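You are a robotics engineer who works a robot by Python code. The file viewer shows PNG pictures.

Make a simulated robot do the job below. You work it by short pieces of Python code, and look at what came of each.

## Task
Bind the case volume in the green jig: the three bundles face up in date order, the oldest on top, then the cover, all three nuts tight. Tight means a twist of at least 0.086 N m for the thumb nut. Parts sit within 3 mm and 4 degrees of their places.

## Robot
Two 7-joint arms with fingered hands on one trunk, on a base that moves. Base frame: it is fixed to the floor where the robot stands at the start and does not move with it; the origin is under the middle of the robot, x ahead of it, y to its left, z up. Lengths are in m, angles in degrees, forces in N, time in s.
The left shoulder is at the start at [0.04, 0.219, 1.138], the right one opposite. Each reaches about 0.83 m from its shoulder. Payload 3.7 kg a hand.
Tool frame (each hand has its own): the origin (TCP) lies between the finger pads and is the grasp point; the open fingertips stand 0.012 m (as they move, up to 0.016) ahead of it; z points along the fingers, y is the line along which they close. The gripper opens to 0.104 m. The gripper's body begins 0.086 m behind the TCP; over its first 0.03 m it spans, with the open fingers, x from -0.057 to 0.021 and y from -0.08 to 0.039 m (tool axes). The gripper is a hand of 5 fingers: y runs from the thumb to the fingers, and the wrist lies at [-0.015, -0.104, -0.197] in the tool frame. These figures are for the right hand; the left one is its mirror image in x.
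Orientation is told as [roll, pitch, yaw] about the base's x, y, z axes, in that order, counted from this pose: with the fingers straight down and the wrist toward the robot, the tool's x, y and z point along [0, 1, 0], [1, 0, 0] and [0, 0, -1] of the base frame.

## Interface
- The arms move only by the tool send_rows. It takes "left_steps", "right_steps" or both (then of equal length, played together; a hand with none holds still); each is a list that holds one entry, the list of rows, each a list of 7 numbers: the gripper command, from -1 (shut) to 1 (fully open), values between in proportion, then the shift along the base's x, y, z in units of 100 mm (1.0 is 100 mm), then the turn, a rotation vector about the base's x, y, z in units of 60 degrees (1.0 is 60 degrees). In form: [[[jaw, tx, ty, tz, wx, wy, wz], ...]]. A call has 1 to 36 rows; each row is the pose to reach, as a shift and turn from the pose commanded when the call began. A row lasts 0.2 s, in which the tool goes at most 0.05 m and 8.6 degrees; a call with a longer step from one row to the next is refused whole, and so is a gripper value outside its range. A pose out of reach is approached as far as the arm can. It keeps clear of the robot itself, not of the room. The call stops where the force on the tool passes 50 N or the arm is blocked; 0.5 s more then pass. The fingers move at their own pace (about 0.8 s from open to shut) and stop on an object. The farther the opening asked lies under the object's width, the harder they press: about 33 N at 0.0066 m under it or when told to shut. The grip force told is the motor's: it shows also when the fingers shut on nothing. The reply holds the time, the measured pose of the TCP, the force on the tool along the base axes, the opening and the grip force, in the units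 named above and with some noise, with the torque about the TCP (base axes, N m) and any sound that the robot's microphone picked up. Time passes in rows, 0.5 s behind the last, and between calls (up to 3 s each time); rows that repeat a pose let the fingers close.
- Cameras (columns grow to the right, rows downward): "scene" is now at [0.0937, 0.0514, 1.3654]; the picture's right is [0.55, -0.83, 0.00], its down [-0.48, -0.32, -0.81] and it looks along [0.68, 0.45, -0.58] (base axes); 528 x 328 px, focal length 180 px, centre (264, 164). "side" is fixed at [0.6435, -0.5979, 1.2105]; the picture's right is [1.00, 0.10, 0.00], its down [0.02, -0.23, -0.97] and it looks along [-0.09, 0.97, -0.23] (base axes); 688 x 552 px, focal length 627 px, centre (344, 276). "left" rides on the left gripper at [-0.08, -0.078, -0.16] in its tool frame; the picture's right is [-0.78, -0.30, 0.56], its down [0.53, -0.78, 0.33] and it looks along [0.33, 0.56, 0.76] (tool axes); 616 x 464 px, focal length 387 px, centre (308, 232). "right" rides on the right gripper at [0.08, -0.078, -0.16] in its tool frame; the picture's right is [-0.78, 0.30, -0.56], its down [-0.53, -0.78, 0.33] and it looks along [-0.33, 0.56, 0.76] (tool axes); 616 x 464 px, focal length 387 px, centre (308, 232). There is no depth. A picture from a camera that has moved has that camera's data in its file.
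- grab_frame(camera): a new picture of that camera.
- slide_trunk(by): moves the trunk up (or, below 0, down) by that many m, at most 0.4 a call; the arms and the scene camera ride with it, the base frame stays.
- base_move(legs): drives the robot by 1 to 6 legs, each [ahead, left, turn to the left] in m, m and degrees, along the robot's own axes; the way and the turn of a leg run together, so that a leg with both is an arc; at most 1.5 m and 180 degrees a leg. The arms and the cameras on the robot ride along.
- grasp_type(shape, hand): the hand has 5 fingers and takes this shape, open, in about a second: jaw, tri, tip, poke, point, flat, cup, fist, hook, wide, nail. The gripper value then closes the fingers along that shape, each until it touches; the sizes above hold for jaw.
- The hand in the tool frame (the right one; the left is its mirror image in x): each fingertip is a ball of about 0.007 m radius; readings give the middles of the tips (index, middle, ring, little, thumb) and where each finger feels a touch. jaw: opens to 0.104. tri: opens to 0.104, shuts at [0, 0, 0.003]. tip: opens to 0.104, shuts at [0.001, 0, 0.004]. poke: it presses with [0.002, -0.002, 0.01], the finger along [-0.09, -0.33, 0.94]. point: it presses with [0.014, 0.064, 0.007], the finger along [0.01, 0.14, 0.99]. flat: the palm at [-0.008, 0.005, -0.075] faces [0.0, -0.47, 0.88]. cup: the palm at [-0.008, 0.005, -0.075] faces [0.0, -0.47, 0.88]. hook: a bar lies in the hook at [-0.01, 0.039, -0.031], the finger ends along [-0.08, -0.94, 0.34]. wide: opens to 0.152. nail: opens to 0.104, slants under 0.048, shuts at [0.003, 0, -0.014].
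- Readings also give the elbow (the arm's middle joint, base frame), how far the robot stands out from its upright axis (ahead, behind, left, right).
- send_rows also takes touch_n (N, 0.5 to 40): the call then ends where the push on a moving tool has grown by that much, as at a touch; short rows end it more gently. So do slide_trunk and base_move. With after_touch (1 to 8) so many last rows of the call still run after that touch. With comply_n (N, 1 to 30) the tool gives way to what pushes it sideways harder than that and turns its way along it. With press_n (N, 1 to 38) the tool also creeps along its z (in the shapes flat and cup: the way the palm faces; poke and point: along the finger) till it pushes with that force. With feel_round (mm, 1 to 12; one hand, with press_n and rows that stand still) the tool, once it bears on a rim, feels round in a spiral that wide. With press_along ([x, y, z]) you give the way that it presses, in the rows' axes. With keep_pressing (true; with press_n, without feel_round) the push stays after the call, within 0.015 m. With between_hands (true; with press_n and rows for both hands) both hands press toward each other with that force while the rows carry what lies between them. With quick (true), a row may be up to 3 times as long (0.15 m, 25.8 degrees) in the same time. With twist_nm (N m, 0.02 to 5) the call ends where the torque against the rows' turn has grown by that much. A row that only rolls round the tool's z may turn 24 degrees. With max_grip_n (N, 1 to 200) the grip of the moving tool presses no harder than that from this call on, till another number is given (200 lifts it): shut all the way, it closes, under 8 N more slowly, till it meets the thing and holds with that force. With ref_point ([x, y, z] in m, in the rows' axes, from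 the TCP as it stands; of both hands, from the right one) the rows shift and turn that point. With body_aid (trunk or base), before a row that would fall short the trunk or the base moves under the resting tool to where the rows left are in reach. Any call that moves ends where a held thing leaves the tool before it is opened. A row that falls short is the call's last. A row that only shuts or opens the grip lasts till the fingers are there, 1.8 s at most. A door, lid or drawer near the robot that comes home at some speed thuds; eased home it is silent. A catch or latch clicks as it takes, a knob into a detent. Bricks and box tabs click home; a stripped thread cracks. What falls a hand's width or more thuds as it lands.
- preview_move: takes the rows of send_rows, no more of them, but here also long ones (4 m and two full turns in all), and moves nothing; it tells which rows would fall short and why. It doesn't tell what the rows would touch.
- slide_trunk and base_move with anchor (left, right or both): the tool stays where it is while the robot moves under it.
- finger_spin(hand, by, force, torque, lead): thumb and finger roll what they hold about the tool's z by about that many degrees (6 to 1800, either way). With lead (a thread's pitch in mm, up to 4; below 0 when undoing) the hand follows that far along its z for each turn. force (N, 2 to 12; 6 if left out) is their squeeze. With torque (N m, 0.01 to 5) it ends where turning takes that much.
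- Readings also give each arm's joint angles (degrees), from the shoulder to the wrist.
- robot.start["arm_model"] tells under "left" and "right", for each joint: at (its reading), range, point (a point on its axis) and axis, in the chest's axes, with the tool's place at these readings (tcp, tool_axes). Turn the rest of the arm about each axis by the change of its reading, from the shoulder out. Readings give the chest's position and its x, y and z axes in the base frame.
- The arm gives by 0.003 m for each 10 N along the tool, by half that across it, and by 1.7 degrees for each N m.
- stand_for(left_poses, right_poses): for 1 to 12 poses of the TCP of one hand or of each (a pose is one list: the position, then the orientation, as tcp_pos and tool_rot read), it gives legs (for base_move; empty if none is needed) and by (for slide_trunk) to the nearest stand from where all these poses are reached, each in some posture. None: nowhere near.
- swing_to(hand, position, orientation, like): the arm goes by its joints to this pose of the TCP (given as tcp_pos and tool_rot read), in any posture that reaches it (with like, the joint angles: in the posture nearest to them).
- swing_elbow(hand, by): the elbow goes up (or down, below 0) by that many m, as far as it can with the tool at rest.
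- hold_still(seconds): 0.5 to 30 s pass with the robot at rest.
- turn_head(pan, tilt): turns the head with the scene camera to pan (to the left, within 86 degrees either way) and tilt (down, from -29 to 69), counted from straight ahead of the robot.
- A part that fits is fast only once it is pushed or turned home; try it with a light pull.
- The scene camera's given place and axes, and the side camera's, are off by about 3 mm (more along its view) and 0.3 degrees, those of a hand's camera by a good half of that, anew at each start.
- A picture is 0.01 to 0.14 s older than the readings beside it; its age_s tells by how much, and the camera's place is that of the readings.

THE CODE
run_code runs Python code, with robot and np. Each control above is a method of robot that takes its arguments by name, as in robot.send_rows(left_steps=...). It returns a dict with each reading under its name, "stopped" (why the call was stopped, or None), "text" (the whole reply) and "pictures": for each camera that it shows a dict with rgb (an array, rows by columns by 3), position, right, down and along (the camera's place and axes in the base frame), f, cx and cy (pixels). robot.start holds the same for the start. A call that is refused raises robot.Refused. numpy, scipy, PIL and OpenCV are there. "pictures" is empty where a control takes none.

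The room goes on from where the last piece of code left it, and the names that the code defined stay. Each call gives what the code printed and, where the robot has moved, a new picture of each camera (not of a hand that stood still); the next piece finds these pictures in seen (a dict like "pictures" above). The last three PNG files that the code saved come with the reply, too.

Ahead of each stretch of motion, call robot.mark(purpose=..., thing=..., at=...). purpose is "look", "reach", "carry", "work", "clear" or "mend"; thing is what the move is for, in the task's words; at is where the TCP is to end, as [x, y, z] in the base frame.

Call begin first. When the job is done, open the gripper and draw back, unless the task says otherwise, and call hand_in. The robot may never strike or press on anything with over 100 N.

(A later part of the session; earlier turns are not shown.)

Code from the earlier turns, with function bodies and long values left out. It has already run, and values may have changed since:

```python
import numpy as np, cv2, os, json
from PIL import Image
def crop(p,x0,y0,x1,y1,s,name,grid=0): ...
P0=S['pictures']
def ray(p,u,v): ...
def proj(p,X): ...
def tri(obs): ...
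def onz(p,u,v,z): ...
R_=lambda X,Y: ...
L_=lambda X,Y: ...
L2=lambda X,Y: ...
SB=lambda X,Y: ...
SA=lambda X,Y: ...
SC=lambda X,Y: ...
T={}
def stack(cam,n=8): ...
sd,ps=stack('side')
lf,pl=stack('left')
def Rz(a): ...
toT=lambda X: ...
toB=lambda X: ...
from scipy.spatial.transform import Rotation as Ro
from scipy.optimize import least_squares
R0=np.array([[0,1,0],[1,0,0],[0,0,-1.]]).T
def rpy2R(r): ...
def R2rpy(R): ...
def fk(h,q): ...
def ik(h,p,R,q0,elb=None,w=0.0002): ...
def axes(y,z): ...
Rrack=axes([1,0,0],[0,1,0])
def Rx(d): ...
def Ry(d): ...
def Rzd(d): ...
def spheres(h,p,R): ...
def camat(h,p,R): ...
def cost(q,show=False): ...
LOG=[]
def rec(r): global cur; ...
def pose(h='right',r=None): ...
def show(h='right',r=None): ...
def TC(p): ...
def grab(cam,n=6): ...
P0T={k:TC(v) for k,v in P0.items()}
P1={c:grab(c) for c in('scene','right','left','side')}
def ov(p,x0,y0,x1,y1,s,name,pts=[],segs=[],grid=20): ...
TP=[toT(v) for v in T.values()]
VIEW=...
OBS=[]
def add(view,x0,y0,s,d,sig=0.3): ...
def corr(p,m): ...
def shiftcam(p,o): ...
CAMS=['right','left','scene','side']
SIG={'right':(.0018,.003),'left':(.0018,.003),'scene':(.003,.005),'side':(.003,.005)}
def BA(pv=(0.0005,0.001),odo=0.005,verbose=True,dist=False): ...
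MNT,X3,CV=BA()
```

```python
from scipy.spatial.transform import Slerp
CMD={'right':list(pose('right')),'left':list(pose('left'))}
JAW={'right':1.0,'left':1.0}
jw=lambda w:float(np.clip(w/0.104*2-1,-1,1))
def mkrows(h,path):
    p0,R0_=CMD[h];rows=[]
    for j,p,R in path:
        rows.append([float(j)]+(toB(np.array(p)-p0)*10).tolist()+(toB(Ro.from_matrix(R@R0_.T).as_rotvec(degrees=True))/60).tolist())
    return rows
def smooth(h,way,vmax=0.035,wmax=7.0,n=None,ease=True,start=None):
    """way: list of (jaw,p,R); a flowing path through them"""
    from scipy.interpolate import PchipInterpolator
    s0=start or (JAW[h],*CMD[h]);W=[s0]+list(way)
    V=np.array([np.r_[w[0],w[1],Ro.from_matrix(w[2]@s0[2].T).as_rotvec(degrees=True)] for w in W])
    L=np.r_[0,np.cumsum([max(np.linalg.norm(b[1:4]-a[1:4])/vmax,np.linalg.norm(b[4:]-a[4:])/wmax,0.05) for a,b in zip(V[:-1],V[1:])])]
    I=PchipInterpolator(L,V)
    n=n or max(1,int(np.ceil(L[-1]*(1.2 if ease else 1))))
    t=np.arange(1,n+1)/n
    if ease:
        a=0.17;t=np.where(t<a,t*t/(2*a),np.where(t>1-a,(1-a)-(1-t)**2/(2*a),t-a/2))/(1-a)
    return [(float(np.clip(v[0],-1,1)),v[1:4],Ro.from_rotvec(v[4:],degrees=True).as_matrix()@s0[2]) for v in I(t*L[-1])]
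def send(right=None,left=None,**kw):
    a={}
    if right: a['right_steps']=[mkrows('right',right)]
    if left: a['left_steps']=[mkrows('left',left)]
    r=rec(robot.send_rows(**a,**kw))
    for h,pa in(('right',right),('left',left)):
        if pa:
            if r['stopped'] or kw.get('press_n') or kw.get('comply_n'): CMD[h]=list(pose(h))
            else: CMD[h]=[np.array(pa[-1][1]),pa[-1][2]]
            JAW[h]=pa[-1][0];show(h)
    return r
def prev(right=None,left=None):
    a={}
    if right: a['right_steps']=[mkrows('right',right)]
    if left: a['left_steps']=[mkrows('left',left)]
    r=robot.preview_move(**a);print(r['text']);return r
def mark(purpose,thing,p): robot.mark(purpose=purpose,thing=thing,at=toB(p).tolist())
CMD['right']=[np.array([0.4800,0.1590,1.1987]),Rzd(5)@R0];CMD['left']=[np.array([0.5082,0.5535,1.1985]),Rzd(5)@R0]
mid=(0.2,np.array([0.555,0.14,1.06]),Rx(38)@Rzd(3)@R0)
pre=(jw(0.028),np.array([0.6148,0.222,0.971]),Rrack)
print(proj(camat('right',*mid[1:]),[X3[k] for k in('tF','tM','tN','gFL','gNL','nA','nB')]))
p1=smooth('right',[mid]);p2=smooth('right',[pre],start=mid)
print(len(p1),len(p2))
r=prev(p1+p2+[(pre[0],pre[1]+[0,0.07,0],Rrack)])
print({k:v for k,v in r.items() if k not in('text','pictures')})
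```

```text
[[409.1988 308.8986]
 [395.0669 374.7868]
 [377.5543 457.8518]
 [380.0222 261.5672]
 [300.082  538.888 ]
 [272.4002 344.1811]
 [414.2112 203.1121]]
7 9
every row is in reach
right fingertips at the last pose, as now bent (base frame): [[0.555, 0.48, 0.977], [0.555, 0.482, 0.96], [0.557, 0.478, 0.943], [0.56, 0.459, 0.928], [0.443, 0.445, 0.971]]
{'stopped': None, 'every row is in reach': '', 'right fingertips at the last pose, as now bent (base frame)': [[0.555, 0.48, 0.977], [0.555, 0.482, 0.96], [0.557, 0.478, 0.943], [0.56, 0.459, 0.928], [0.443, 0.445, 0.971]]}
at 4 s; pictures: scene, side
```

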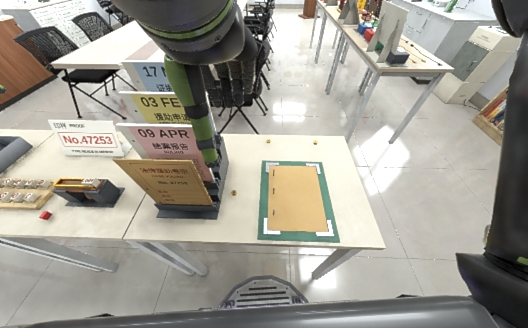

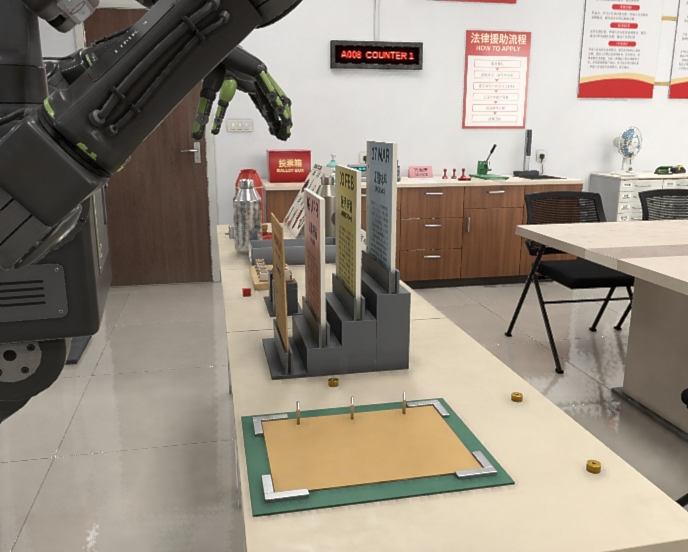

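```python
for p,a in [([0.53,0.13,1.05],25),([0.53,0.12,1.04],30),([0.53,0.14,1.06],20),([0.52,0.12,1.03],35)]:
    print(p,a,proj(camat('right',np.array(p),Rx(a)@Rzd(3)@R0),[X3[k] for k in('tF','tM','tN','gFL','gNL','nA','nB')]).round().tolist())
```

```text
[0.53, 0.13, 1.05] 25 [[362.0, 275.0], [344.0, 334.0], [321.0, 406.0], [337.0, 229.0], [240.0, 476.0], [226.0, 296.0], [374.0, 178.0]]
[0.53, 0.12, 1.04] 30 [[373.0, 273.0], [355.0, 332.0], [333.0, 407.0], [347.0, 228.0], [252.0, 481.0], [236.0, 299.0], [384.0, 176.0]]
[0.53, 0.14, 1.06] 20 [[350.0, 278.0], [331.0, 334.0], [308.0, 404.0], [326.0, 230.0], [226.0, 471.0], [216.0, 293.0], [363.0, 181.0]]
[0.52, 0.12, 1.03] 35 [[392.0, 265.0], [377.0, 325.0], [357.0, 400.0], [365.0, 223.0], [278.0, 478.0], [256.0, 297.0], [400.0, 169.0]]
at 4 s; pictures: none, as the robot has not moved
```

```python
mid=(0.1,np.array([0.555,0.16,1.075]),Rx(45)@Rzd(2.5)@R0)
path=smooth('right',[mid,pre]);print(len(path))
mark('reach','bundle 09 APR',[0.6148,0.2915,0.971])
r=send(path)
print(r['text'])
P2={c:grab(c) for c in('scene','right','side')}
ov(corr(P2['right'],MNT['right']),0,0,616,464,2,'a.png',list(X3.values()))
```

```text
16
t 7.8 stopped None | T pos [0.6132 0.2204 0.9719] rpy [90.  -0.2  0.3] F [-0.12 -0.38  0.  ] M [ 0.026 -0.018  0.   ] open 0.0257 gf 0.1 q [36.7, 30.2, -67.8, 117.9, -22.1, -27.8, 155.4] elbow [ 0.44  -0.259  0.915]
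t: 7.8
left_tcp_pos: [0.3209, 0.6786, 1.1985]
left_tool_rot: [-0.1, 0.0, 22.3]
left_force: [0.3, -0.1, -0.6]
left_torque: [0.01, -0.04, 0.02]
left_opening: 0.1036
left_gripper_force: 0.1
left_shape: jaw
left_fingertips: [[-0.0056, 0.058, 0.0034], [0.0106, 0.0594, 0.0042], [0.0282, 0.0599, -0.0004], [0.043, 0.0568, -0.0192], [-0.0003, -0.0593, 0.0027]]
left_joint angles: [29.3, 117.1, 0.8, 104.1, 114.7, -76.8, 13.3]
left_elbow: [-0.0406, 0.5978, 1.2741]
right_tcp_pos: [0.5199, 0.3928, 0.9719]
right_tool_rot: [90.0, -0.2, 17.6]
right_force: [0.0, -0.4, 0.0]
right_torque: [0.03, -0.01, 0.0]
right_opening: 0.0257
right_gripper_force: 0.1
right_shape: jaw
right_fingertips: [[0.0064, 0.0206, 0.0043], [-0.0108, 0.0208, 0.0036], [-0.0262, 0.0223, -0.0005], [-0.0433, 0.0248, -0.012], [-0.0002, -0.0208, 0.0031]]
right_joint angles: [36.7, 30.2, -67.8, 117.9, -22.1, -27.8, 155.4]
right_elbow: [0.497, -0.1169, 0.915]
right joints allow a turn about the tool's z of: [180.0, -360.0]
trunk travel left (down, up): [-0.375, 0.096]
robot x, y, heading: [0.1596, 0.1385, 22.1]
stands out: [0.486, 0.36, 0.574, 0.432]
chest position: [0.1609, 0.1391, 1.1371]
chest axes: [[0.9258, 0.3781, -0.0005], [-0.3781, 0.9258, -0.0015], [-0.0001, 0.0016, 1.0]]
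head pan, tilt: [-3.1, 50.0]
at 8 s; pictures: scene, right, side, a.png
```

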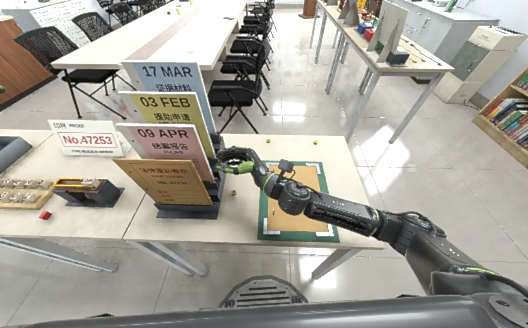

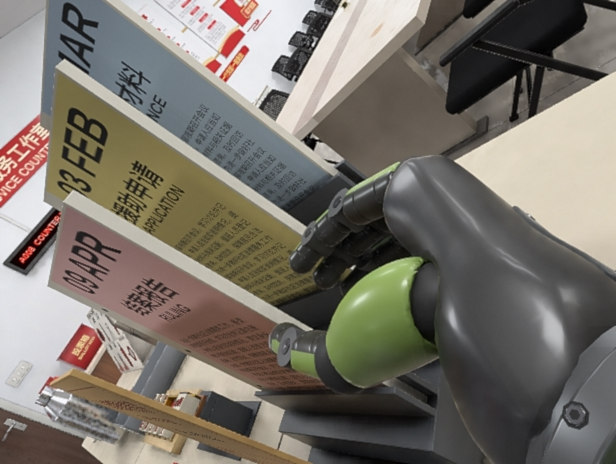

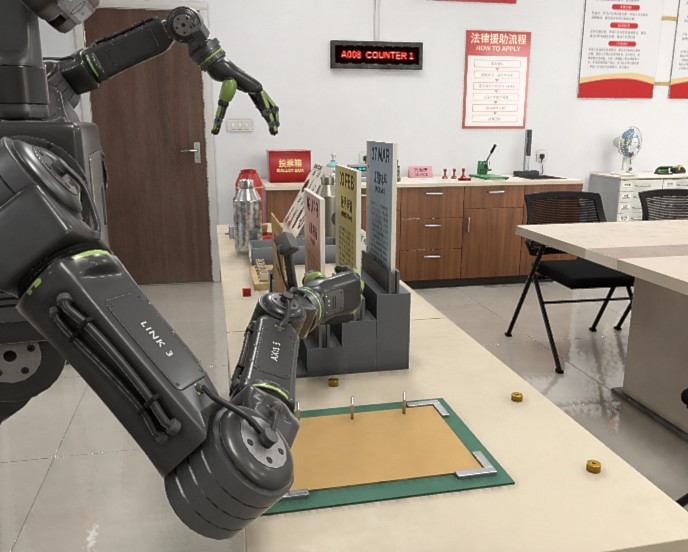

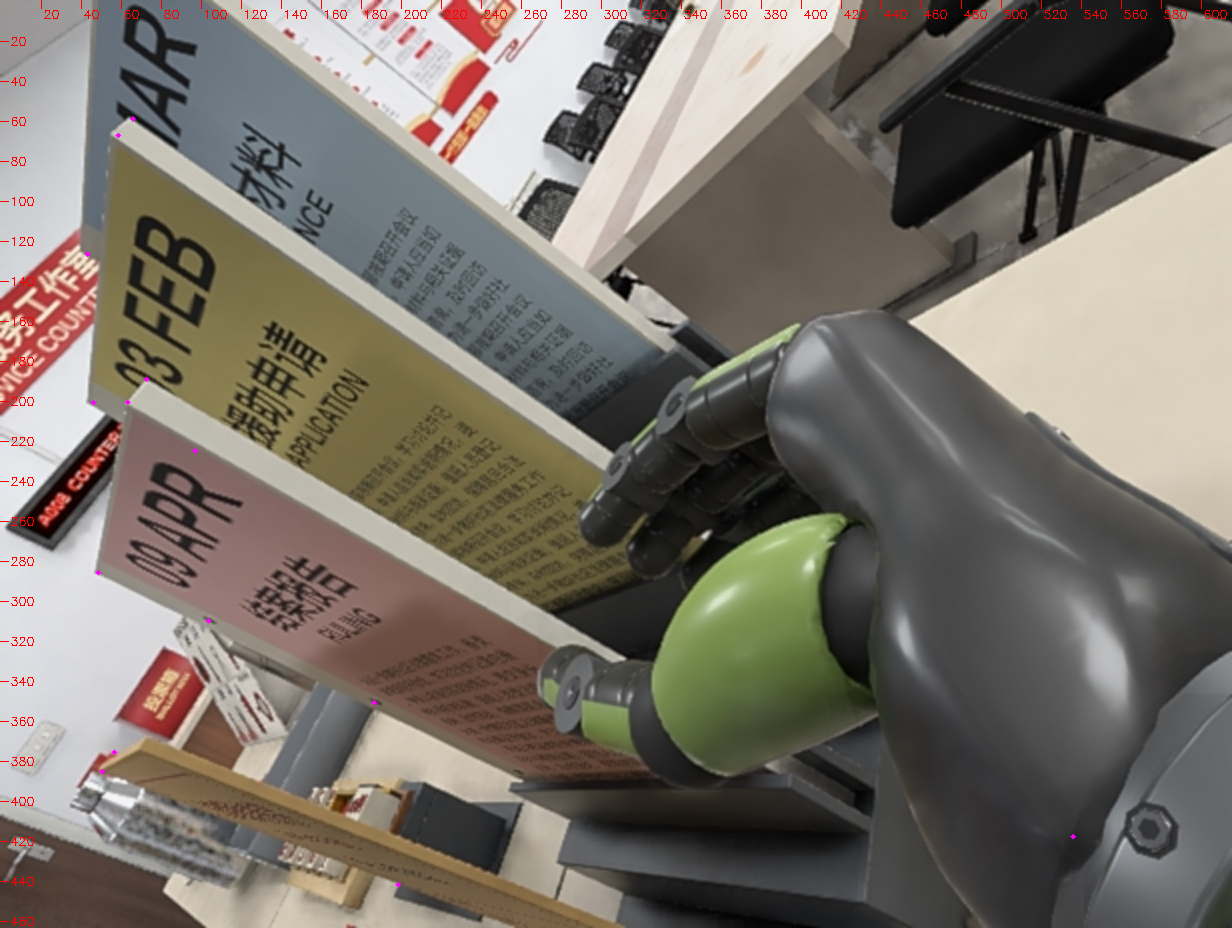

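```python
SIDE=CV['side'];sv=dict(SIDE);sv['rgb']=P2['side']['rgb']
p,R=pose()
g=[p+R@np.array([0,y,-0.035]) for y in np.arange(-0.06,0.071,0.01)]
ov(sv,270,230,400,350,8,'a.png',g,grid=10)
s2=corr(P2['scene'],MNT['scene'])
g=[p+R@np.array([0,y,z]) for y in np.arange(-0.06,0.061,0.02) for z in np.arange(-0.1,0.01,0.02)]
ov(s2,190,125,320,225,8,'b.png',g,grid=10)
```

```text
at 8 s; pictures: a.png, b.png
```

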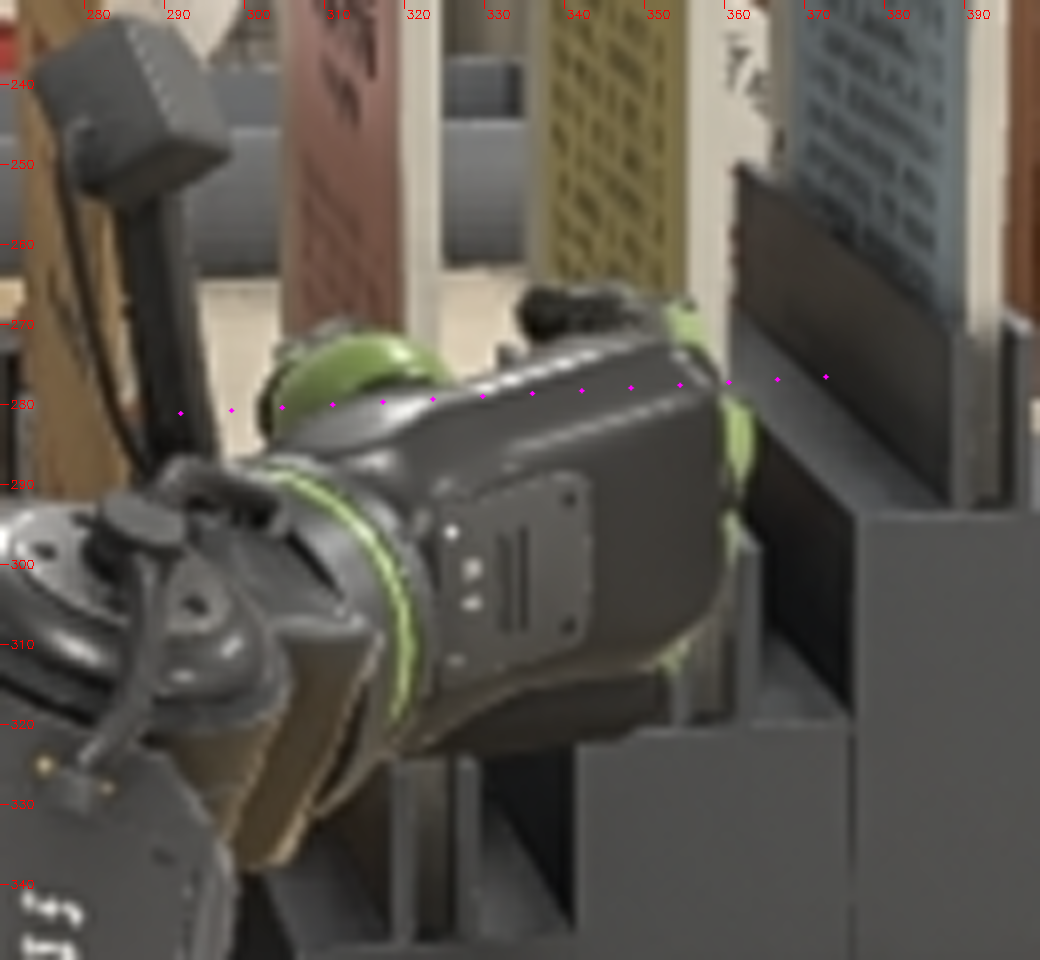

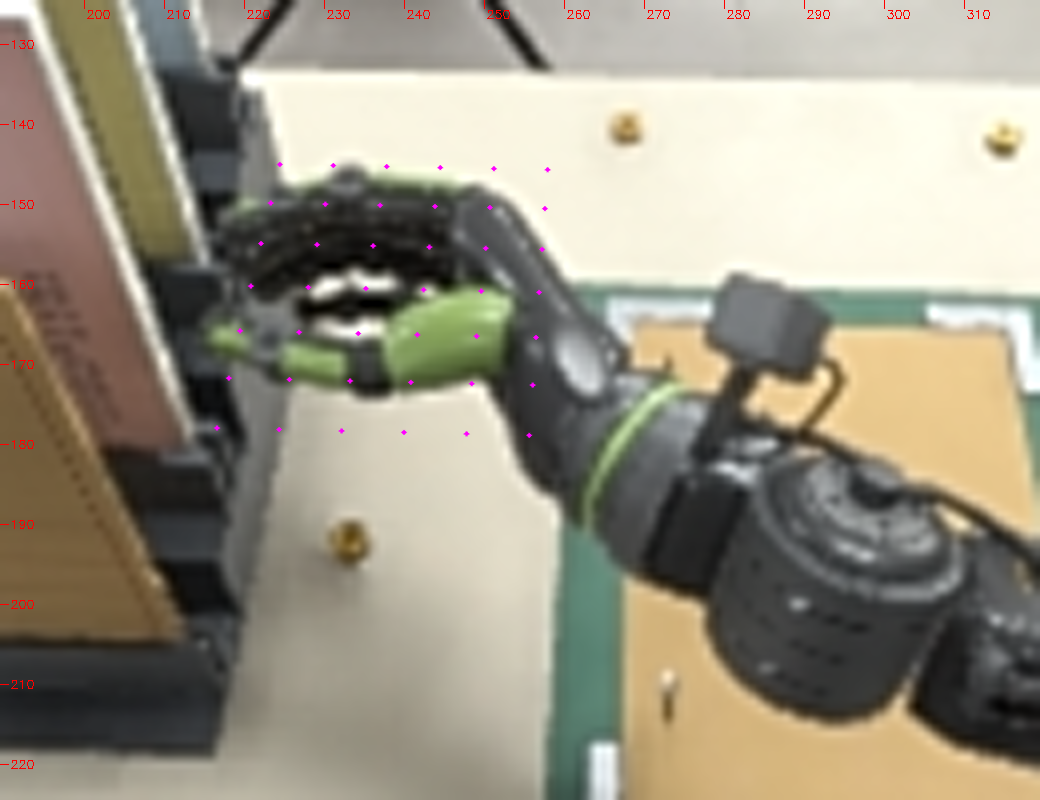

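```python
g=np.array([0.6155,0.2885,0.970])
path=smooth('right',[(jw(0.022),g,Rrack)],vmax=0.018)
r=send(path)
if not r['stopped'] and np.linalg.norm(r['right_force'])<2:
    r=send([(-1,g,Rrack)]*2)
    print(r['text'])
P3={c:grab(c) for c in('right',)}
ov(corr(P3['right'],MNT['right']),0,100,400,464,3,'a.png',list(X3.values()))
```

```text
t 9.3 stopped None | T pos [0.6141 0.2881 0.9709] rpy [89.9  0.  -0.1] F [-0.22 -0.04  0.2 ] M [-0.026  0.018  0.   ] open 0.0217 gf 0.0 q [34.8, 16.7, -66.2, 110.0, -19.8, -30.5, 146.1] elbow [ 0.443 -0.19   0.888]
t 10.9 stopped None | T pos [0.6149 0.2896 0.9705] rpy [89.8 -0.6 -0.1] F [3.47 0.7  0.4 ] M [-0.028 -0.326  0.05 ] open 0.0001 gf 32.9 q [34.7, 16.6, -66.2, 109.9, -20.4, -30.2, 145.9] elbow [ 0.442 -0.188  0.89 ]
t: 10.9
left_tcp_pos: [0.3218, 0.6782, 1.1983]
left_tool_rot: [-0.1, 0.0, 22.3]
left_force: [0.6, -0.5, -0.5]
left_mean force: [0.03, 0.07, -0.01]
left_torque: [-0.01, 0.02, -0.05]
left_opening: 0.1036
left_gripper_force: 0.1
left_shape: jaw
left_fingertips: [[-0.0056, 0.058, 0.0034], [0.0106, 0.0594, 0.0042], [0.0282, 0.0599, -0.0004], [0.043, 0.0568, -0.0192], [-0.0003, -0.0593, 0.0027]]
left_joint angles: [29.3, 117.1, 0.8, 104.2, 114.7, -76.7, 13.4]
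left_elbow: [-0.0406, 0.5978, 1.2741]
right_tcp_pos: [0.501, 0.4594, 0.9705]
right_tool_rot: [89.8, -0.6, 17.2]
right_force: [3.1, 1.7, 0.4]
right_mean force: [1.18, 0.31, 0.35]
right_torque: [0.07, -0.32, 0.05]
right_opening: 0.0001
right_gripper_force: 32.9
right_shape: jaw
right_fingertips: [[0.0049, 0.0078, 0.0043], [-0.0122, 0.0069, 0.0044], [-0.028, 0.0074, 0.0013], [-0.0431, 0.0071, -0.0105], [0.0003, -0.0089, 0.0024]]
right_touch: [[0.0048, 0.0024, 0.0042], [-0.0112, 0.0028, 0.0047], [-0.0283, 0.0034, 0.0009], [-0.0436, 0.0032, -0.011], [0.0001, -0.005, 0.0027]]
right_joint angles: [34.7, 16.6, -66.2, 109.9, -20.4, -30.2, 145.9]
right_elbow: [0.4775, -0.0477, 0.8898]
right joints allow a turn about the tool's z of: [180.0, -40.0]
trunk travel left (down, up): [-0.375, 0.096]
robot x, y, heading: [0.1596, 0.1385, 22.1]
stands out: [0.483, 0.36, 0.575, 0.356]
chest position: [0.1621, 0.1412, 1.1369]
chest axes: [[0.9258, 0.378, -0.001], [-0.378, 0.9258, -0.002], [0.0002, 0.0022, 1.0]]
head pan, tilt: [-3.1, 50.0]
at 11 s; pictures: scene, right, side, a.png
```

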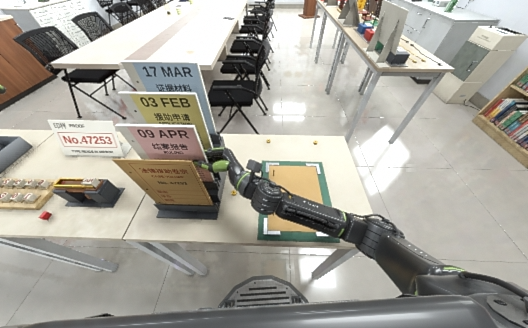

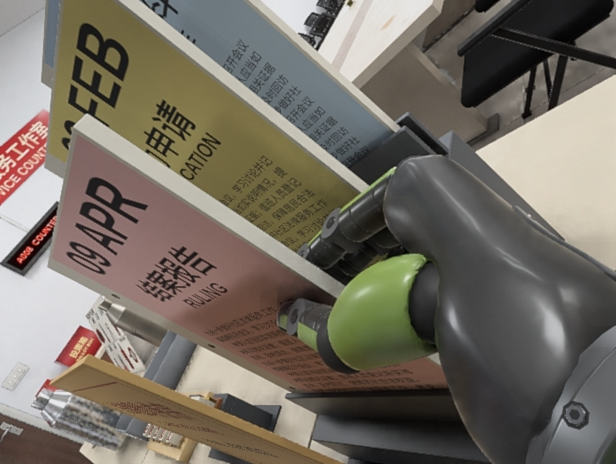

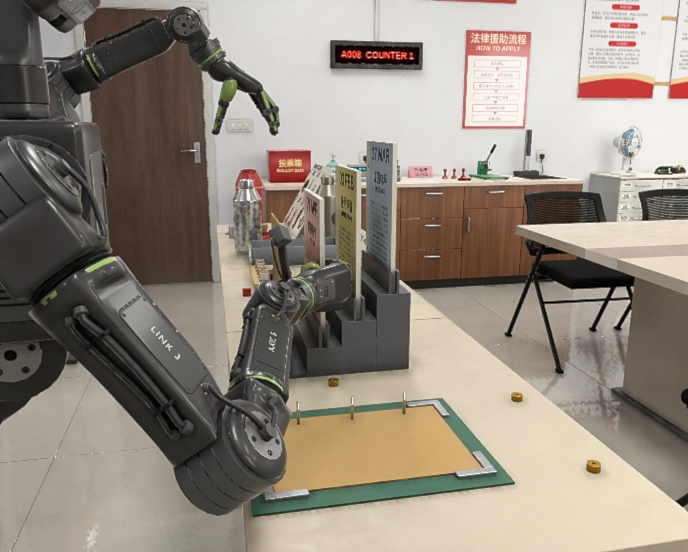

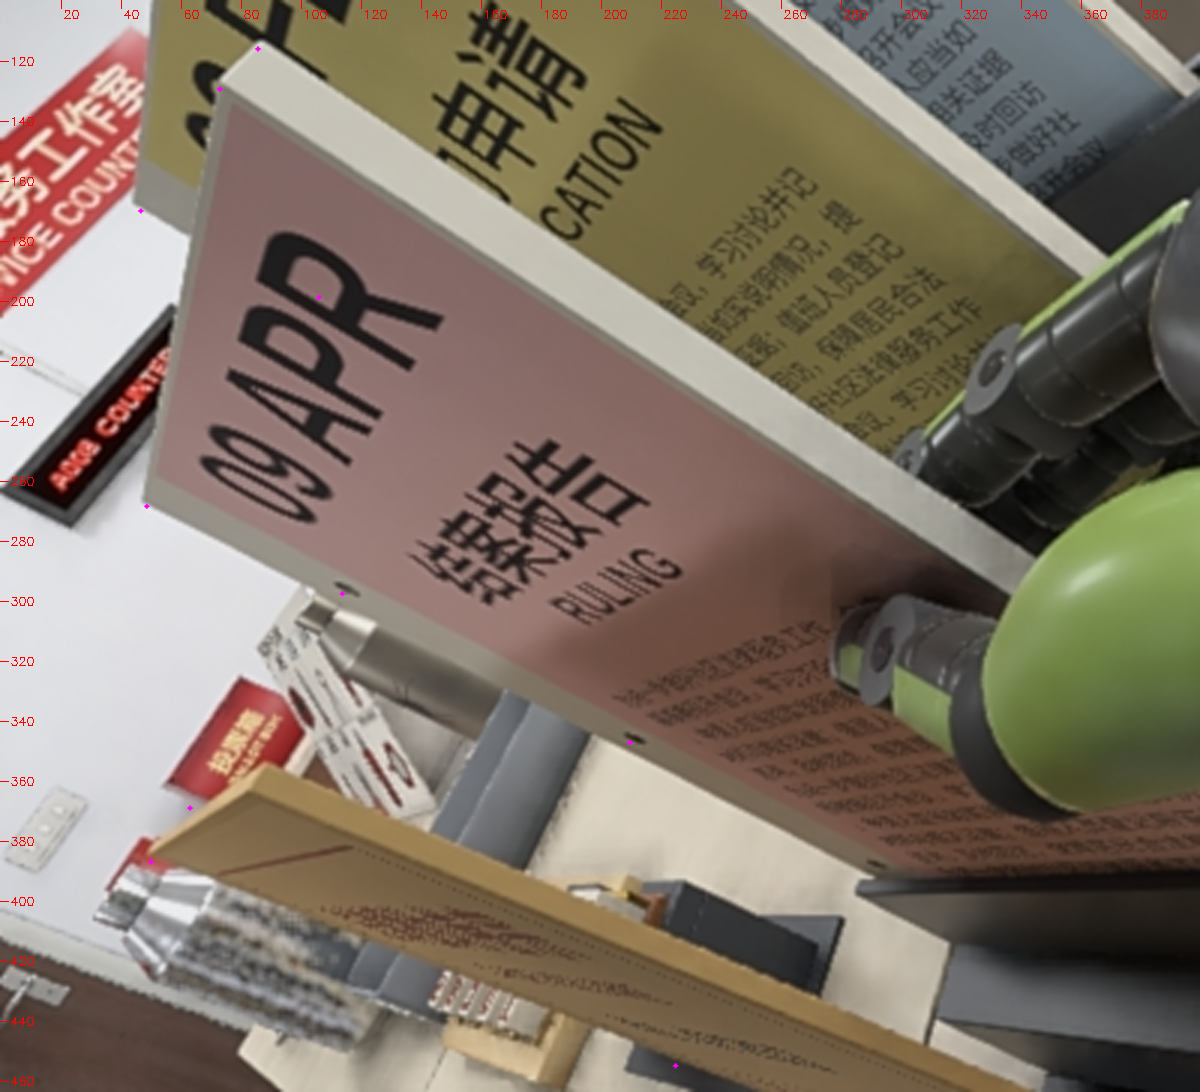

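```python
mark('carry','bundle 09 APR',[0.63,-0.07,0.85])
up=g+[0,-0.012,0.052]
path=smooth('right',[(-1,g+[0,-0.002,0.03],Rrack),(-1,up,Rrack)],vmax=0.012)
r=send(path+[path[-1]]*2)
print(r['right_fingertips'],r['right_touch'],r['right_mean force'])
P4={c:grab(c) for c in('right','side')}
crop(P4['right'],0,100,400,464,3,'a.png',20)
```

```text
t 12.6 stopped None | T pos [0.6158 0.2765 1.0213] rpy [89.5 -0.2 -0.2] F [ 1.34  0.94 -3.5 ] M [-0.117 -0.173 -0.05 ] open 0.0 gf 32.2 q [42.4, 19.1, -66.6, 116.8, -11.1, -38.1, 144.4] elbow [ 0.473 -0.2    0.917]
[[0.0049, 0.0078, 0.0043], [-0.0124, 0.007, 0.0037], [-0.0273, 0.0055, -0.0011], [-0.0434, 0.0043, -0.0125], [0.0001, -0.0097, 0.0028]] [[0.0053, 0.0021, 0.0042], [-0.0107, 0.0018, 0.0038], [-0.027, 0.0011, 0.0003], [-0.0425, -0.0007, -0.0117], [0.0001, -0.005, 0.0018]] [0.47, 1.63, -3.69]
at 13 s; pictures: scene, right, side, a.png
```

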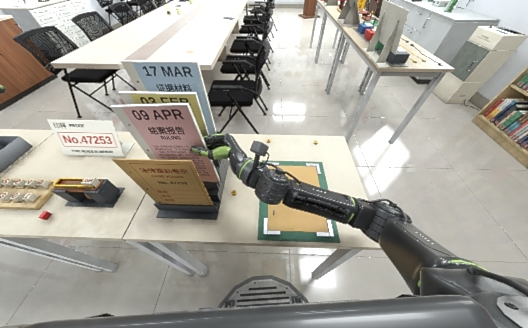

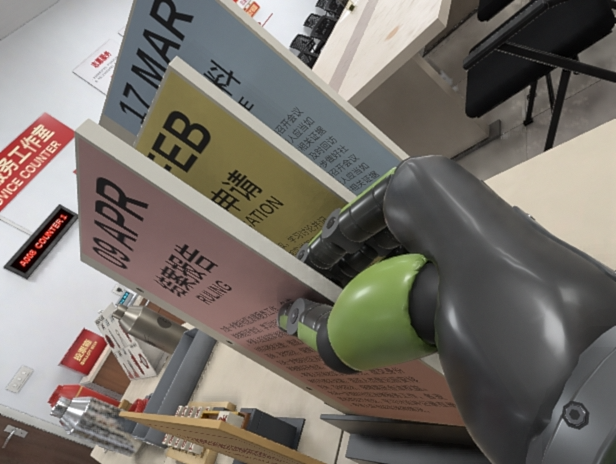

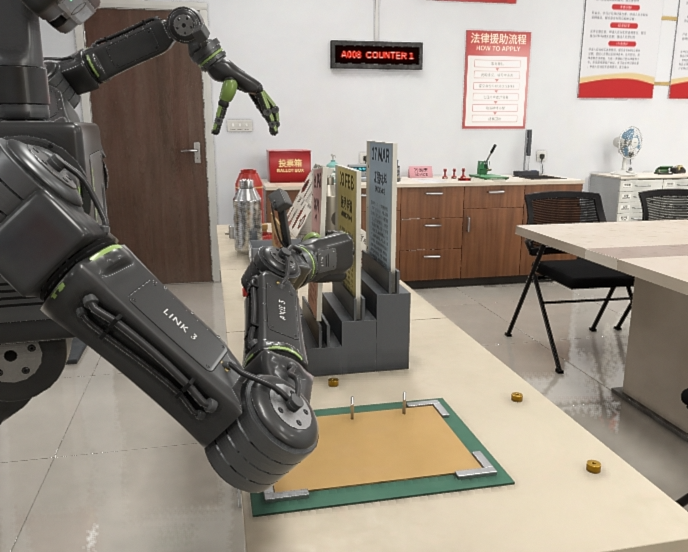

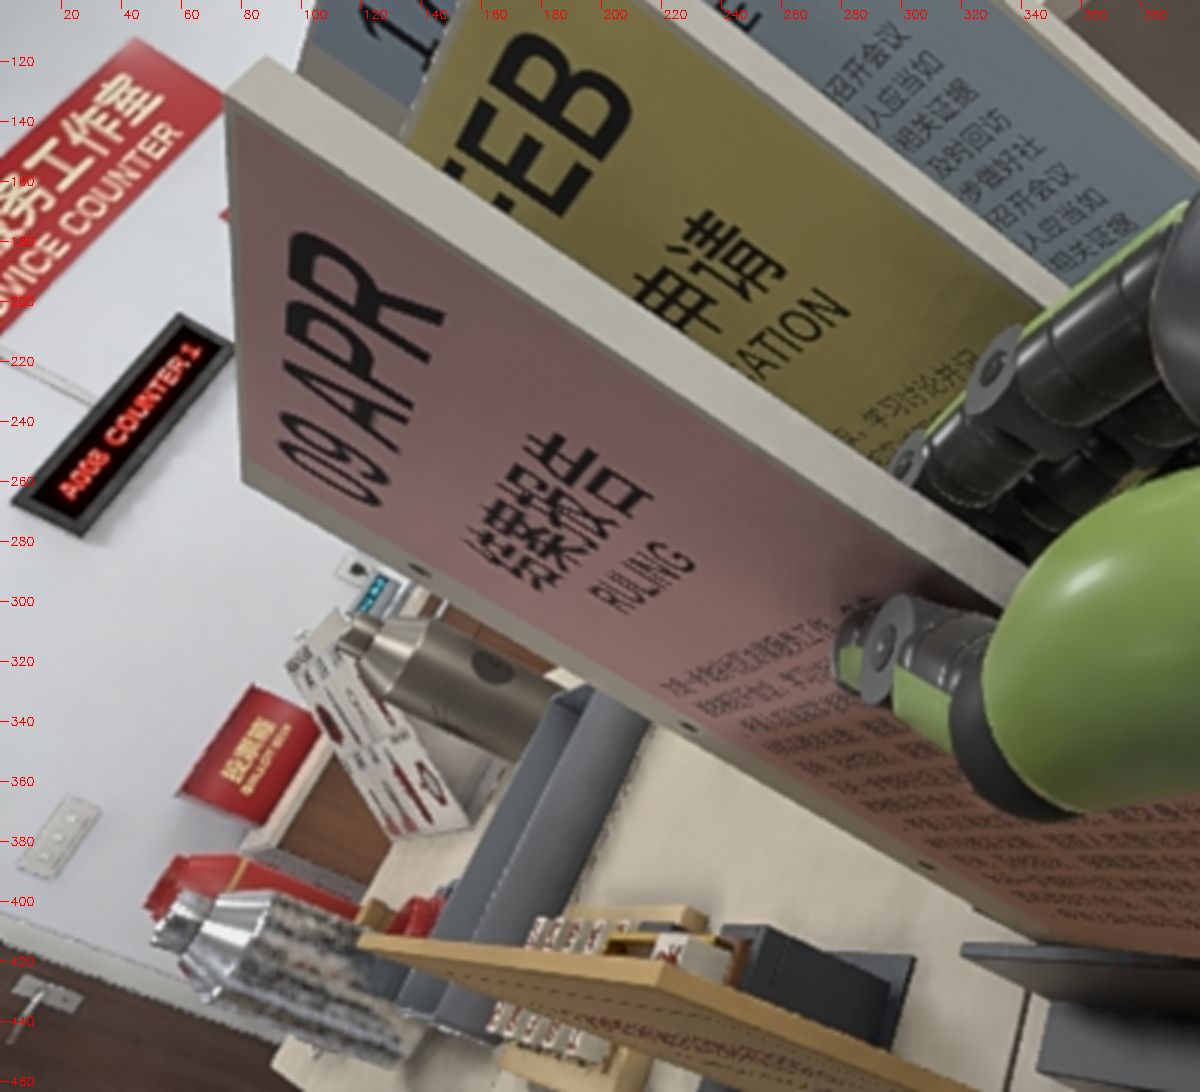

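```python
SH=dict(tR=[.1285,-.167,0],tL=[.1285,.015,0],bR=[-.1285,-.167,0],bL=[-.1285,.015,0],h1=[.08,0,0],h2=[0,0,0],h3=[-.08,0,0])
def shpts(t): 
    d={k:np.array(v,float) for k,v in SH.items()}
    for k in('tR','tL','bR','bL'): d[k+'b']=d[k]+[0,0,-t]
    return d
def fitsheet(ptobs,lineobs,p0,R0s,t=0.007,verbose=True):
    """ptobs: (cam,name,u,v); lineobs: (cam,nameA,nameB,u,v)"""
    D=shpts(t)
    def f(x):
        R=Ro.from_rotvec(x[3:]).as_matrix()@R0s;p=p0+x[:3];r=[]
        for c,n,u,v in ptobs: r+=list(proj(c,p+R@D[n])-[u,v])
        for c,a,b,u,v in lineobs:
            A=proj(c,p+R@D[a]);B=proj(c,p+R@D[b]);d=(B-A)/np.linalg.norm(B-A);r.append(d[0]*(v-A[1])-d[1]*(u-A[0]))
        return np.array(r)
    s=least_squares(f,np.zeros(6),x_scale=1e-3,loss='soft_l1',f_scale=0.5)
    cov=np.linalg.inv(s.jac.T@s.jac)*0.25**2
    R=Ro.from_rotvec(s.x[3:]).as_matrix()@R0s;p=p0+s.x[:3]
    if verbose: print('res',s.fun.round(1) if len(s.fun)<40 else np.sqrt((s.fun**2).mean()),'sd mm',(np.sqrt(np.diag(cov))[:3]*1000).round(2),'deg',np.degrees(np.sqrt(np.diag(cov))[3:]).round(2))
    return p,R
def cam(p,h='right'): return corr(p,MNT[h])
Rup=np.array([[0,0,1.],[0,1,0],[-1,0,0]]).T
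def inhand(ps,Rs,p,R): 
    a=R.T@(ps-p);B=R.T@Rs;B0=Rrack.T@Rup
    print('mid hole in tool',a,'turn about tool xyz',Ro.from_matrix(B@B0.T).as_rotvec(degrees=True));return a,B
def px(c,x0,y0,s,d): return [(c,k,x0+X/s,y0+Y/s) for k,(X,Y) in d.items()]
def pl_(c,x0,y0,s,L): return [(c,a,b,x0+X/s,y0+Y/s) for a,b,X,Y in L]
c=cam(P3['right'])
ps,Rs=fitsheet(px(c,0,100,3,dict(tR=(219,80),tRb=(262,41),tL=(143,500),h1=(347,589),h2=(636,738),h3=(877,864))),pl_(c,0,100,3,[('tR','bR',1002,595),('tRb','bRb',1030,548)]),np.array([0.611,0.427,0.963]),Rup)
print(ps,Ro.from_matrix(Rs@Rup.T).as_rotvec(degrees=True));inhand(ps,Rs,*pose('right',LOG[-2]))
c=cam(P4['right'])
ps,Rs=fitsheet(px(c,0,100,3,dict(tR=(222,94),tRb=(266,56),tL=(241,482),h1=(420,570),h2=(688,727),h3=(926,866))),pl_(c,0,100,3,[('tR','bR',1000,606),('tRb','bRb',1026,560)]),np.array([0.611,0.427,1.01]),Rup)
print(ps,Ro.from_matrix(Rs@Rup.T).as_rotvec(degrees=True));inhand(ps,Rs,*pose())
for k,v in shpts(.007).items(): print(k,ps+Rs@v)
sv['rgb']=P4['side']['rgb']
E=[('tR','tL'),('tL','bL'),('bL','bR'),('bR','tR')]
D=shpts(.007)
ov(sv,250,130,420,390,4,'a.png',[ps+Rs@v for v in D.values()])
for n,(X,Y) in dict(APRwall=(362,820),APRstep=(362,910),FEBwall=(500,712),FEBstep=(500,801),MARwall=(640,607),MARstep=(640,694),covwall=(226,930),covstep=(226,1018)).items():
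    o,d=ray(SIDE,230+X/4,120+Y/4);print(n,o+d*(0.254-o[1])/d[1])
```

```text
res [ 0.7 -0.3 -1.   0.4 -0.4 -0.   0.4 -0.3 -0.   0.1  0.1  0.1  1.9 -3.1] sd mm [0.15 0.43 0.11] deg [0.1  0.08 0.09]
[0.6117 0.4276 0.9625] [-0.0353  0.0807  0.0085]
mid hole in tool [-0.0075 -0.0035  0.138 ] turn about tool xyz [0.1099 0.1652 0.6805]
res [ 1.1 -0.8 -0.8  0.4 -0.2 -0.1  0.   0.2  0.2  0.   0.1 -0.1  0.4 -3.3] sd mm [0.15 0.4  0.1 ] deg [0.1  0.07 0.07]
[0.6197 0.4163 1.001 ] [-4.9802  3.5892 -3.984 ]
mid hole in tool [-0.0191  0.0034  0.14  ] turn about tool xyz [-3.7588 -4.4934  3.7964]
tR [0.617  0.2612 1.1436]
tL [0.6291 0.4421 1.1274]
bR [0.6002 0.2395 0.888 ]
bL [0.6123 0.4204 0.8719]
h1 [0.625  0.4231 1.0805]
h2 [0.6197 0.4163 1.001 ]
h3 [0.6145 0.4096 0.9214]
tRb [0.624  0.2607 1.1432]
tLb [0.6361 0.4416 1.127 ]
bRb [0.6072 0.239  0.8876]
bLb [0.6193 0.4199 0.8715]
APRwall [0.6083 0.254  0.8749]
APRstep [0.6079 0.254  0.834 ]
FEBwall [0.669  0.254  0.9195]
FEBstep [0.6691 0.254  0.8794]
MARwall [0.7308 0.254  0.9628]
MARstep [0.7314 0.254  0.9239]
covwall [0.5486 0.254  0.8295]
covstep [0.5477 0.254  0.7891]
at 13 s; pictures: a.png
```

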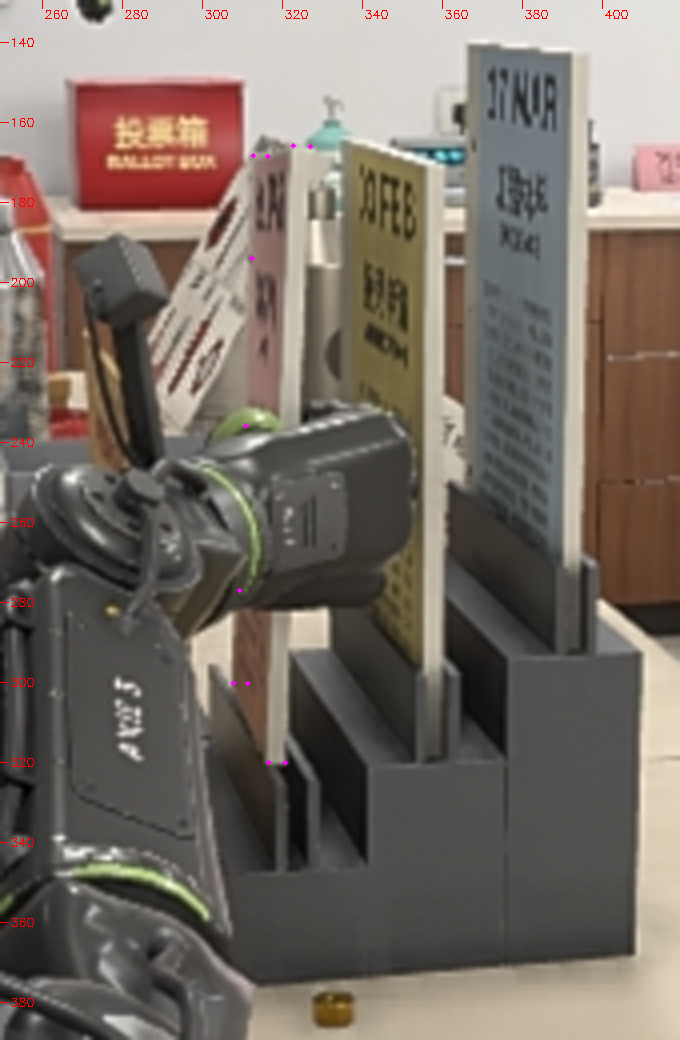

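```python
out1=np.array([0.6135,0.20,1.05])
path=smooth('right',[(-1,np.array([0.615,0.268,1.042]),Rrack),(-1,out1,Rrack)],vmax=0.02)
r=send(path)
print(r['right_fingertips'],r['right_touch'])
P5={c:grab(c) for c in('right','side')}
crop(P5['right'],0,100,400,464,3,'a.png',20)
```

```text
t 14.2 stopped None | T pos [0.6129 0.1993 1.05  ] rpy [89.6  0.1 -0.2] F [ 0.38 -0.12 -2.9 ] M [-0.171 -0.01  -0.02 ] open 0.0 gf 33.8 q [44.6, 33.9, -63.3, 128.2, -2.7, -37.0, 145.6] elbow [ 0.464 -0.278  0.951]
[[0.0056, 0.0079, 0.0048], [-0.0118, 0.0057, 0.0027], [-0.027, 0.0044, -0.0009], [-0.0412, 0.0031, -0.0114], [0.0019, -0.0089, 0.0018]] [[0.0067, 0.0052, 0.0048], [-0.0105, 0.0015, 0.0026], [-0.0259, -0.0016, -0.0007], [-0.0414, -0.0032, -0.0128], [0.0005, -0.0033, 0.0022]]
at 14 s; pictures: scene, right, side, a.png
```

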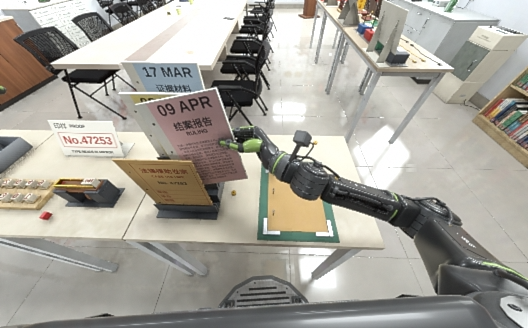

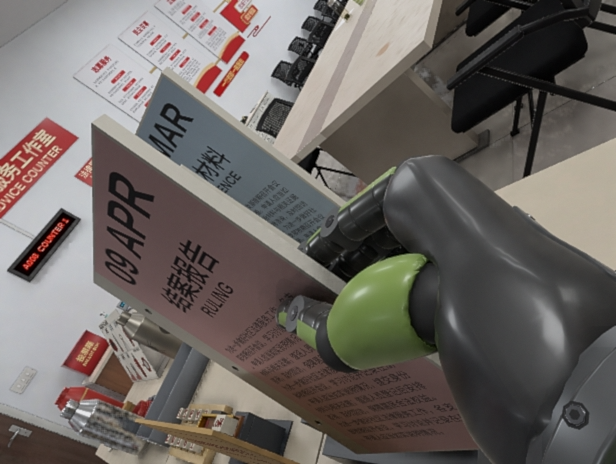

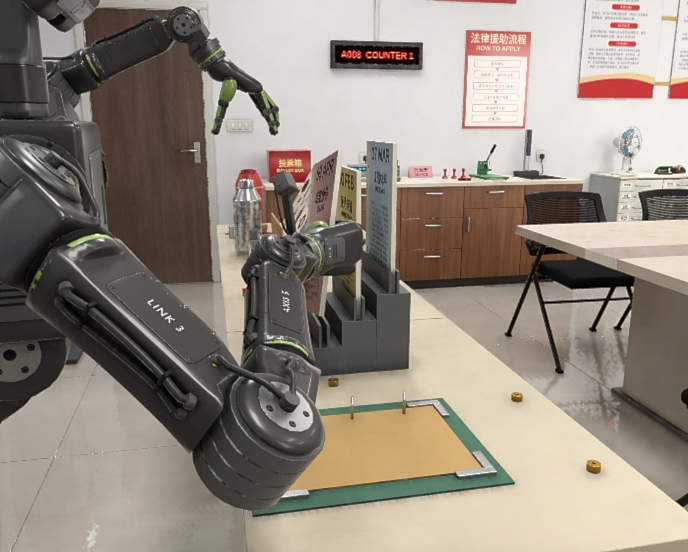

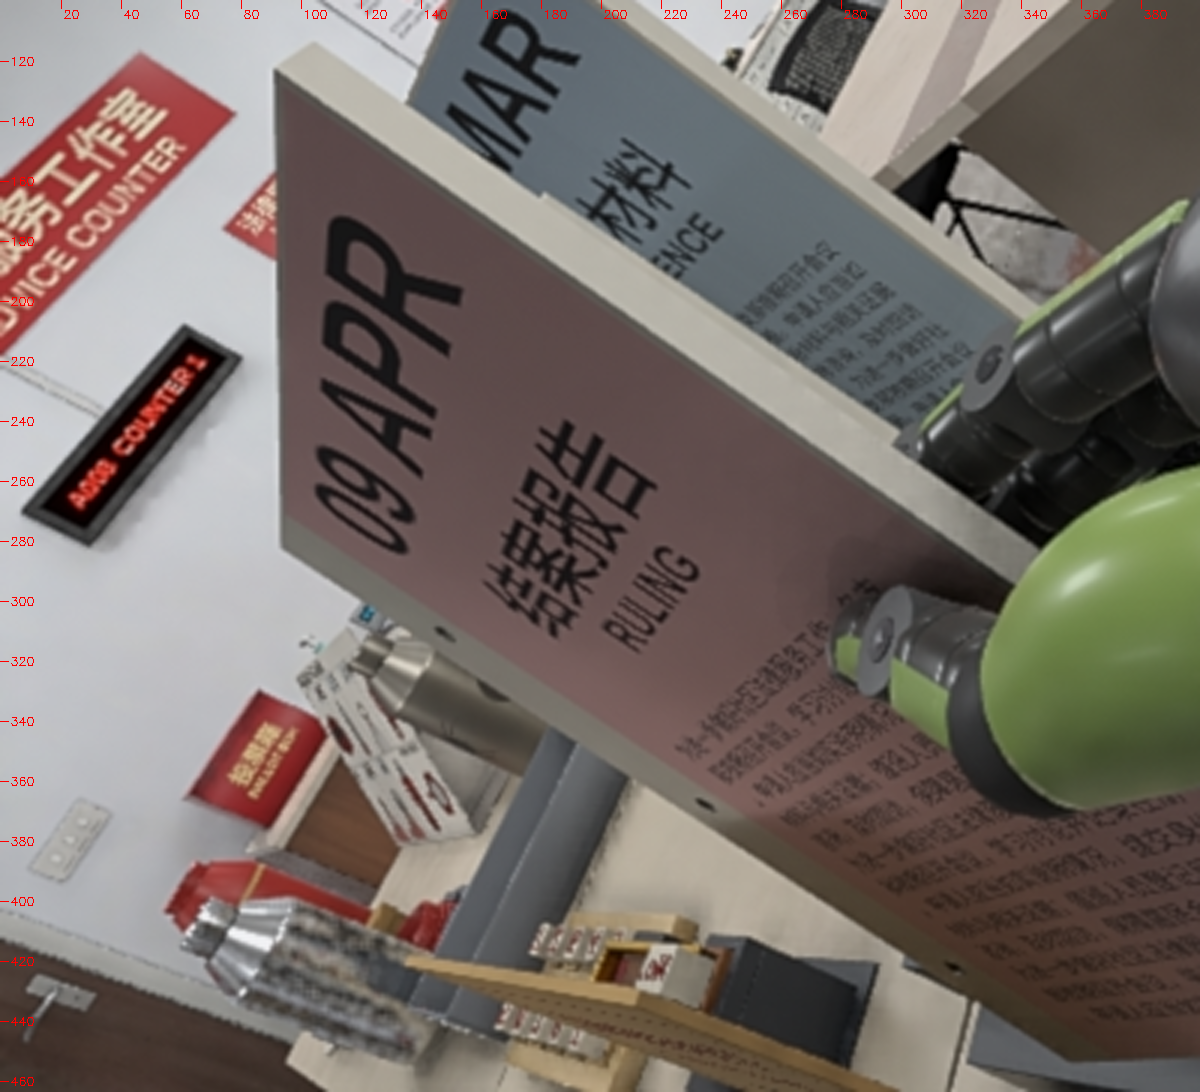

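```python
c=cam(P5['right'])
ps,Rs=fitsheet(px(c,0,100,3,dict(tR=(275,70),tRb=(312,42),tL=(281,547),h1=(446,634),h2=(707,805),h3=(953,967),bL=(1070,1060))),pl_(c,0,100,3,[('tR','bR',1006,584)]),np.array([0.611,0.34,1.01]),Rup)
print(ps,Ro.from_matrix(Rs@Rup.T).as_rotvec(degrees=True));aH,BH=inhand(ps,Rs,*pose())
for k,v in shpts(.007).items(): print(k,ps+Rs@v)
p,R=pose()
print('tips in sheet frame',[(Rs.T@(p+R@np.array(t)-ps)).round(4).tolist() for t in cur['right_fingertips']])
print(cur['text'])
```

```text
res [-0.1 -0.  -0.   1.  -0.2 -0.2 -0.1 -0.3 -0.  -0.2  0.5 -0.1 -0.2  0.7  0.4] sd mm [0.12 0.36 0.09] deg [0.11 0.07 0.09]
[0.6007 0.3363 1.019 ] [-10.7474   9.2621   2.1003]
mid hole in tool [-0.03   -0.0126  0.1372] turn about tool xyz [  2.3215 -10.3663   9.1347]
tR [0.6294 0.1965 1.1741]
tL [0.6201 0.3752 1.1409]
bR [0.5892 0.1481 0.925 ]
bL [0.5798 0.3268 0.8917]
h1 [0.6132 0.3513 1.0966]
h2 [0.6007 0.3363 1.019 ]
h3 [0.5882 0.3212 0.9415]
tRb [0.6363 0.1967 1.173 ]
tLb [0.627  0.3754 1.1397]
bRb [0.5961 0.1482 0.9238]
bLb [0.5867 0.3269 0.8906]
tips in sheet frame [[0.0136, -0.1375, -0.011], [-0.004, -0.1364, -0.0116], [-0.0196, -0.1372, -0.0127], [-0.0355, -0.1449, -0.0134], [0.0069, -0.1389, 0.005]]
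t: 14.2
left_tcp_pos: [0.3215, 0.6777, 1.1985]
left_tool_rot: [-0.1, 0.0, 22.3]
left_force: [-0.2, 0.6, -0.4]
left_torque: [0.06, 0.02, 0.0]
left_opening: 0.1036
left_gripper_force: 0.1
left_shape: jaw
left_fingertips: [[-0.0056, 0.058, 0.0034], [0.0106, 0.0594, 0.0042], [0.0282, 0.0599, -0.0004], [0.043, 0.0568, -0.0192], [-0.0003, -0.0593, 0.0027]]
left_joint angles: [29.5, 117.0, 0.5, 104.3, 114.6, -76.7, 13.4]
left_elbow: [-0.0423, 0.5986, 1.2757]
right_tcp_pos: [0.5259, 0.3725, 1.05]
right_tool_rot: [89.6, 0.1, 17.1]
right_force: [0.4, 0.0, -2.9]
right_torque: [-0.16, -0.06, -0.02]
right_opening: 0.0
right_gripper_force: 33.8
right_shape: jaw
right_fingertips: [[0.0056, 0.0079, 0.0048], [-0.0118, 0.0057, 0.0027], [-0.027, 0.0044, -0.0009], [-0.0412, 0.0031, -0.0114], [0.0019, -0.0089, 0.0018]]
right_touch: [[0.0067, 0.0052, 0.0048], [-0.0105, 0.0015, 0.0026], [-0.0259, -0.0016, -0.0007], [-0.0414, -0.0032, -0.0128], [0.0005, -0.0033, 0.0022]]
right_joint angles: [44.6, 33.9, -63.3, 128.2, -2.7, -37.0, 145.6]
right_elbow: [0.5261, -0.1277, 0.9514]
right joints allow a turn about the tool's z of: [160.0, -360.0]
trunk travel left (down, up): [-0.375, 0.096]
robot x, y, heading: [0.1596, 0.1385, 22.1]
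stands out: [0.472, 0.36, 0.574, 0.453]
chest position: [0.1618, 0.1395, 1.1379]
chest axes: [[0.9258, 0.3781, -0.0007], [-0.3781, 0.9258, -0.0011], [0.0002, 0.0013, 1.0]]
head pan, tilt: [-3.1, 50.0]
at 14 s; pictures: none, as the robot has not moved
```

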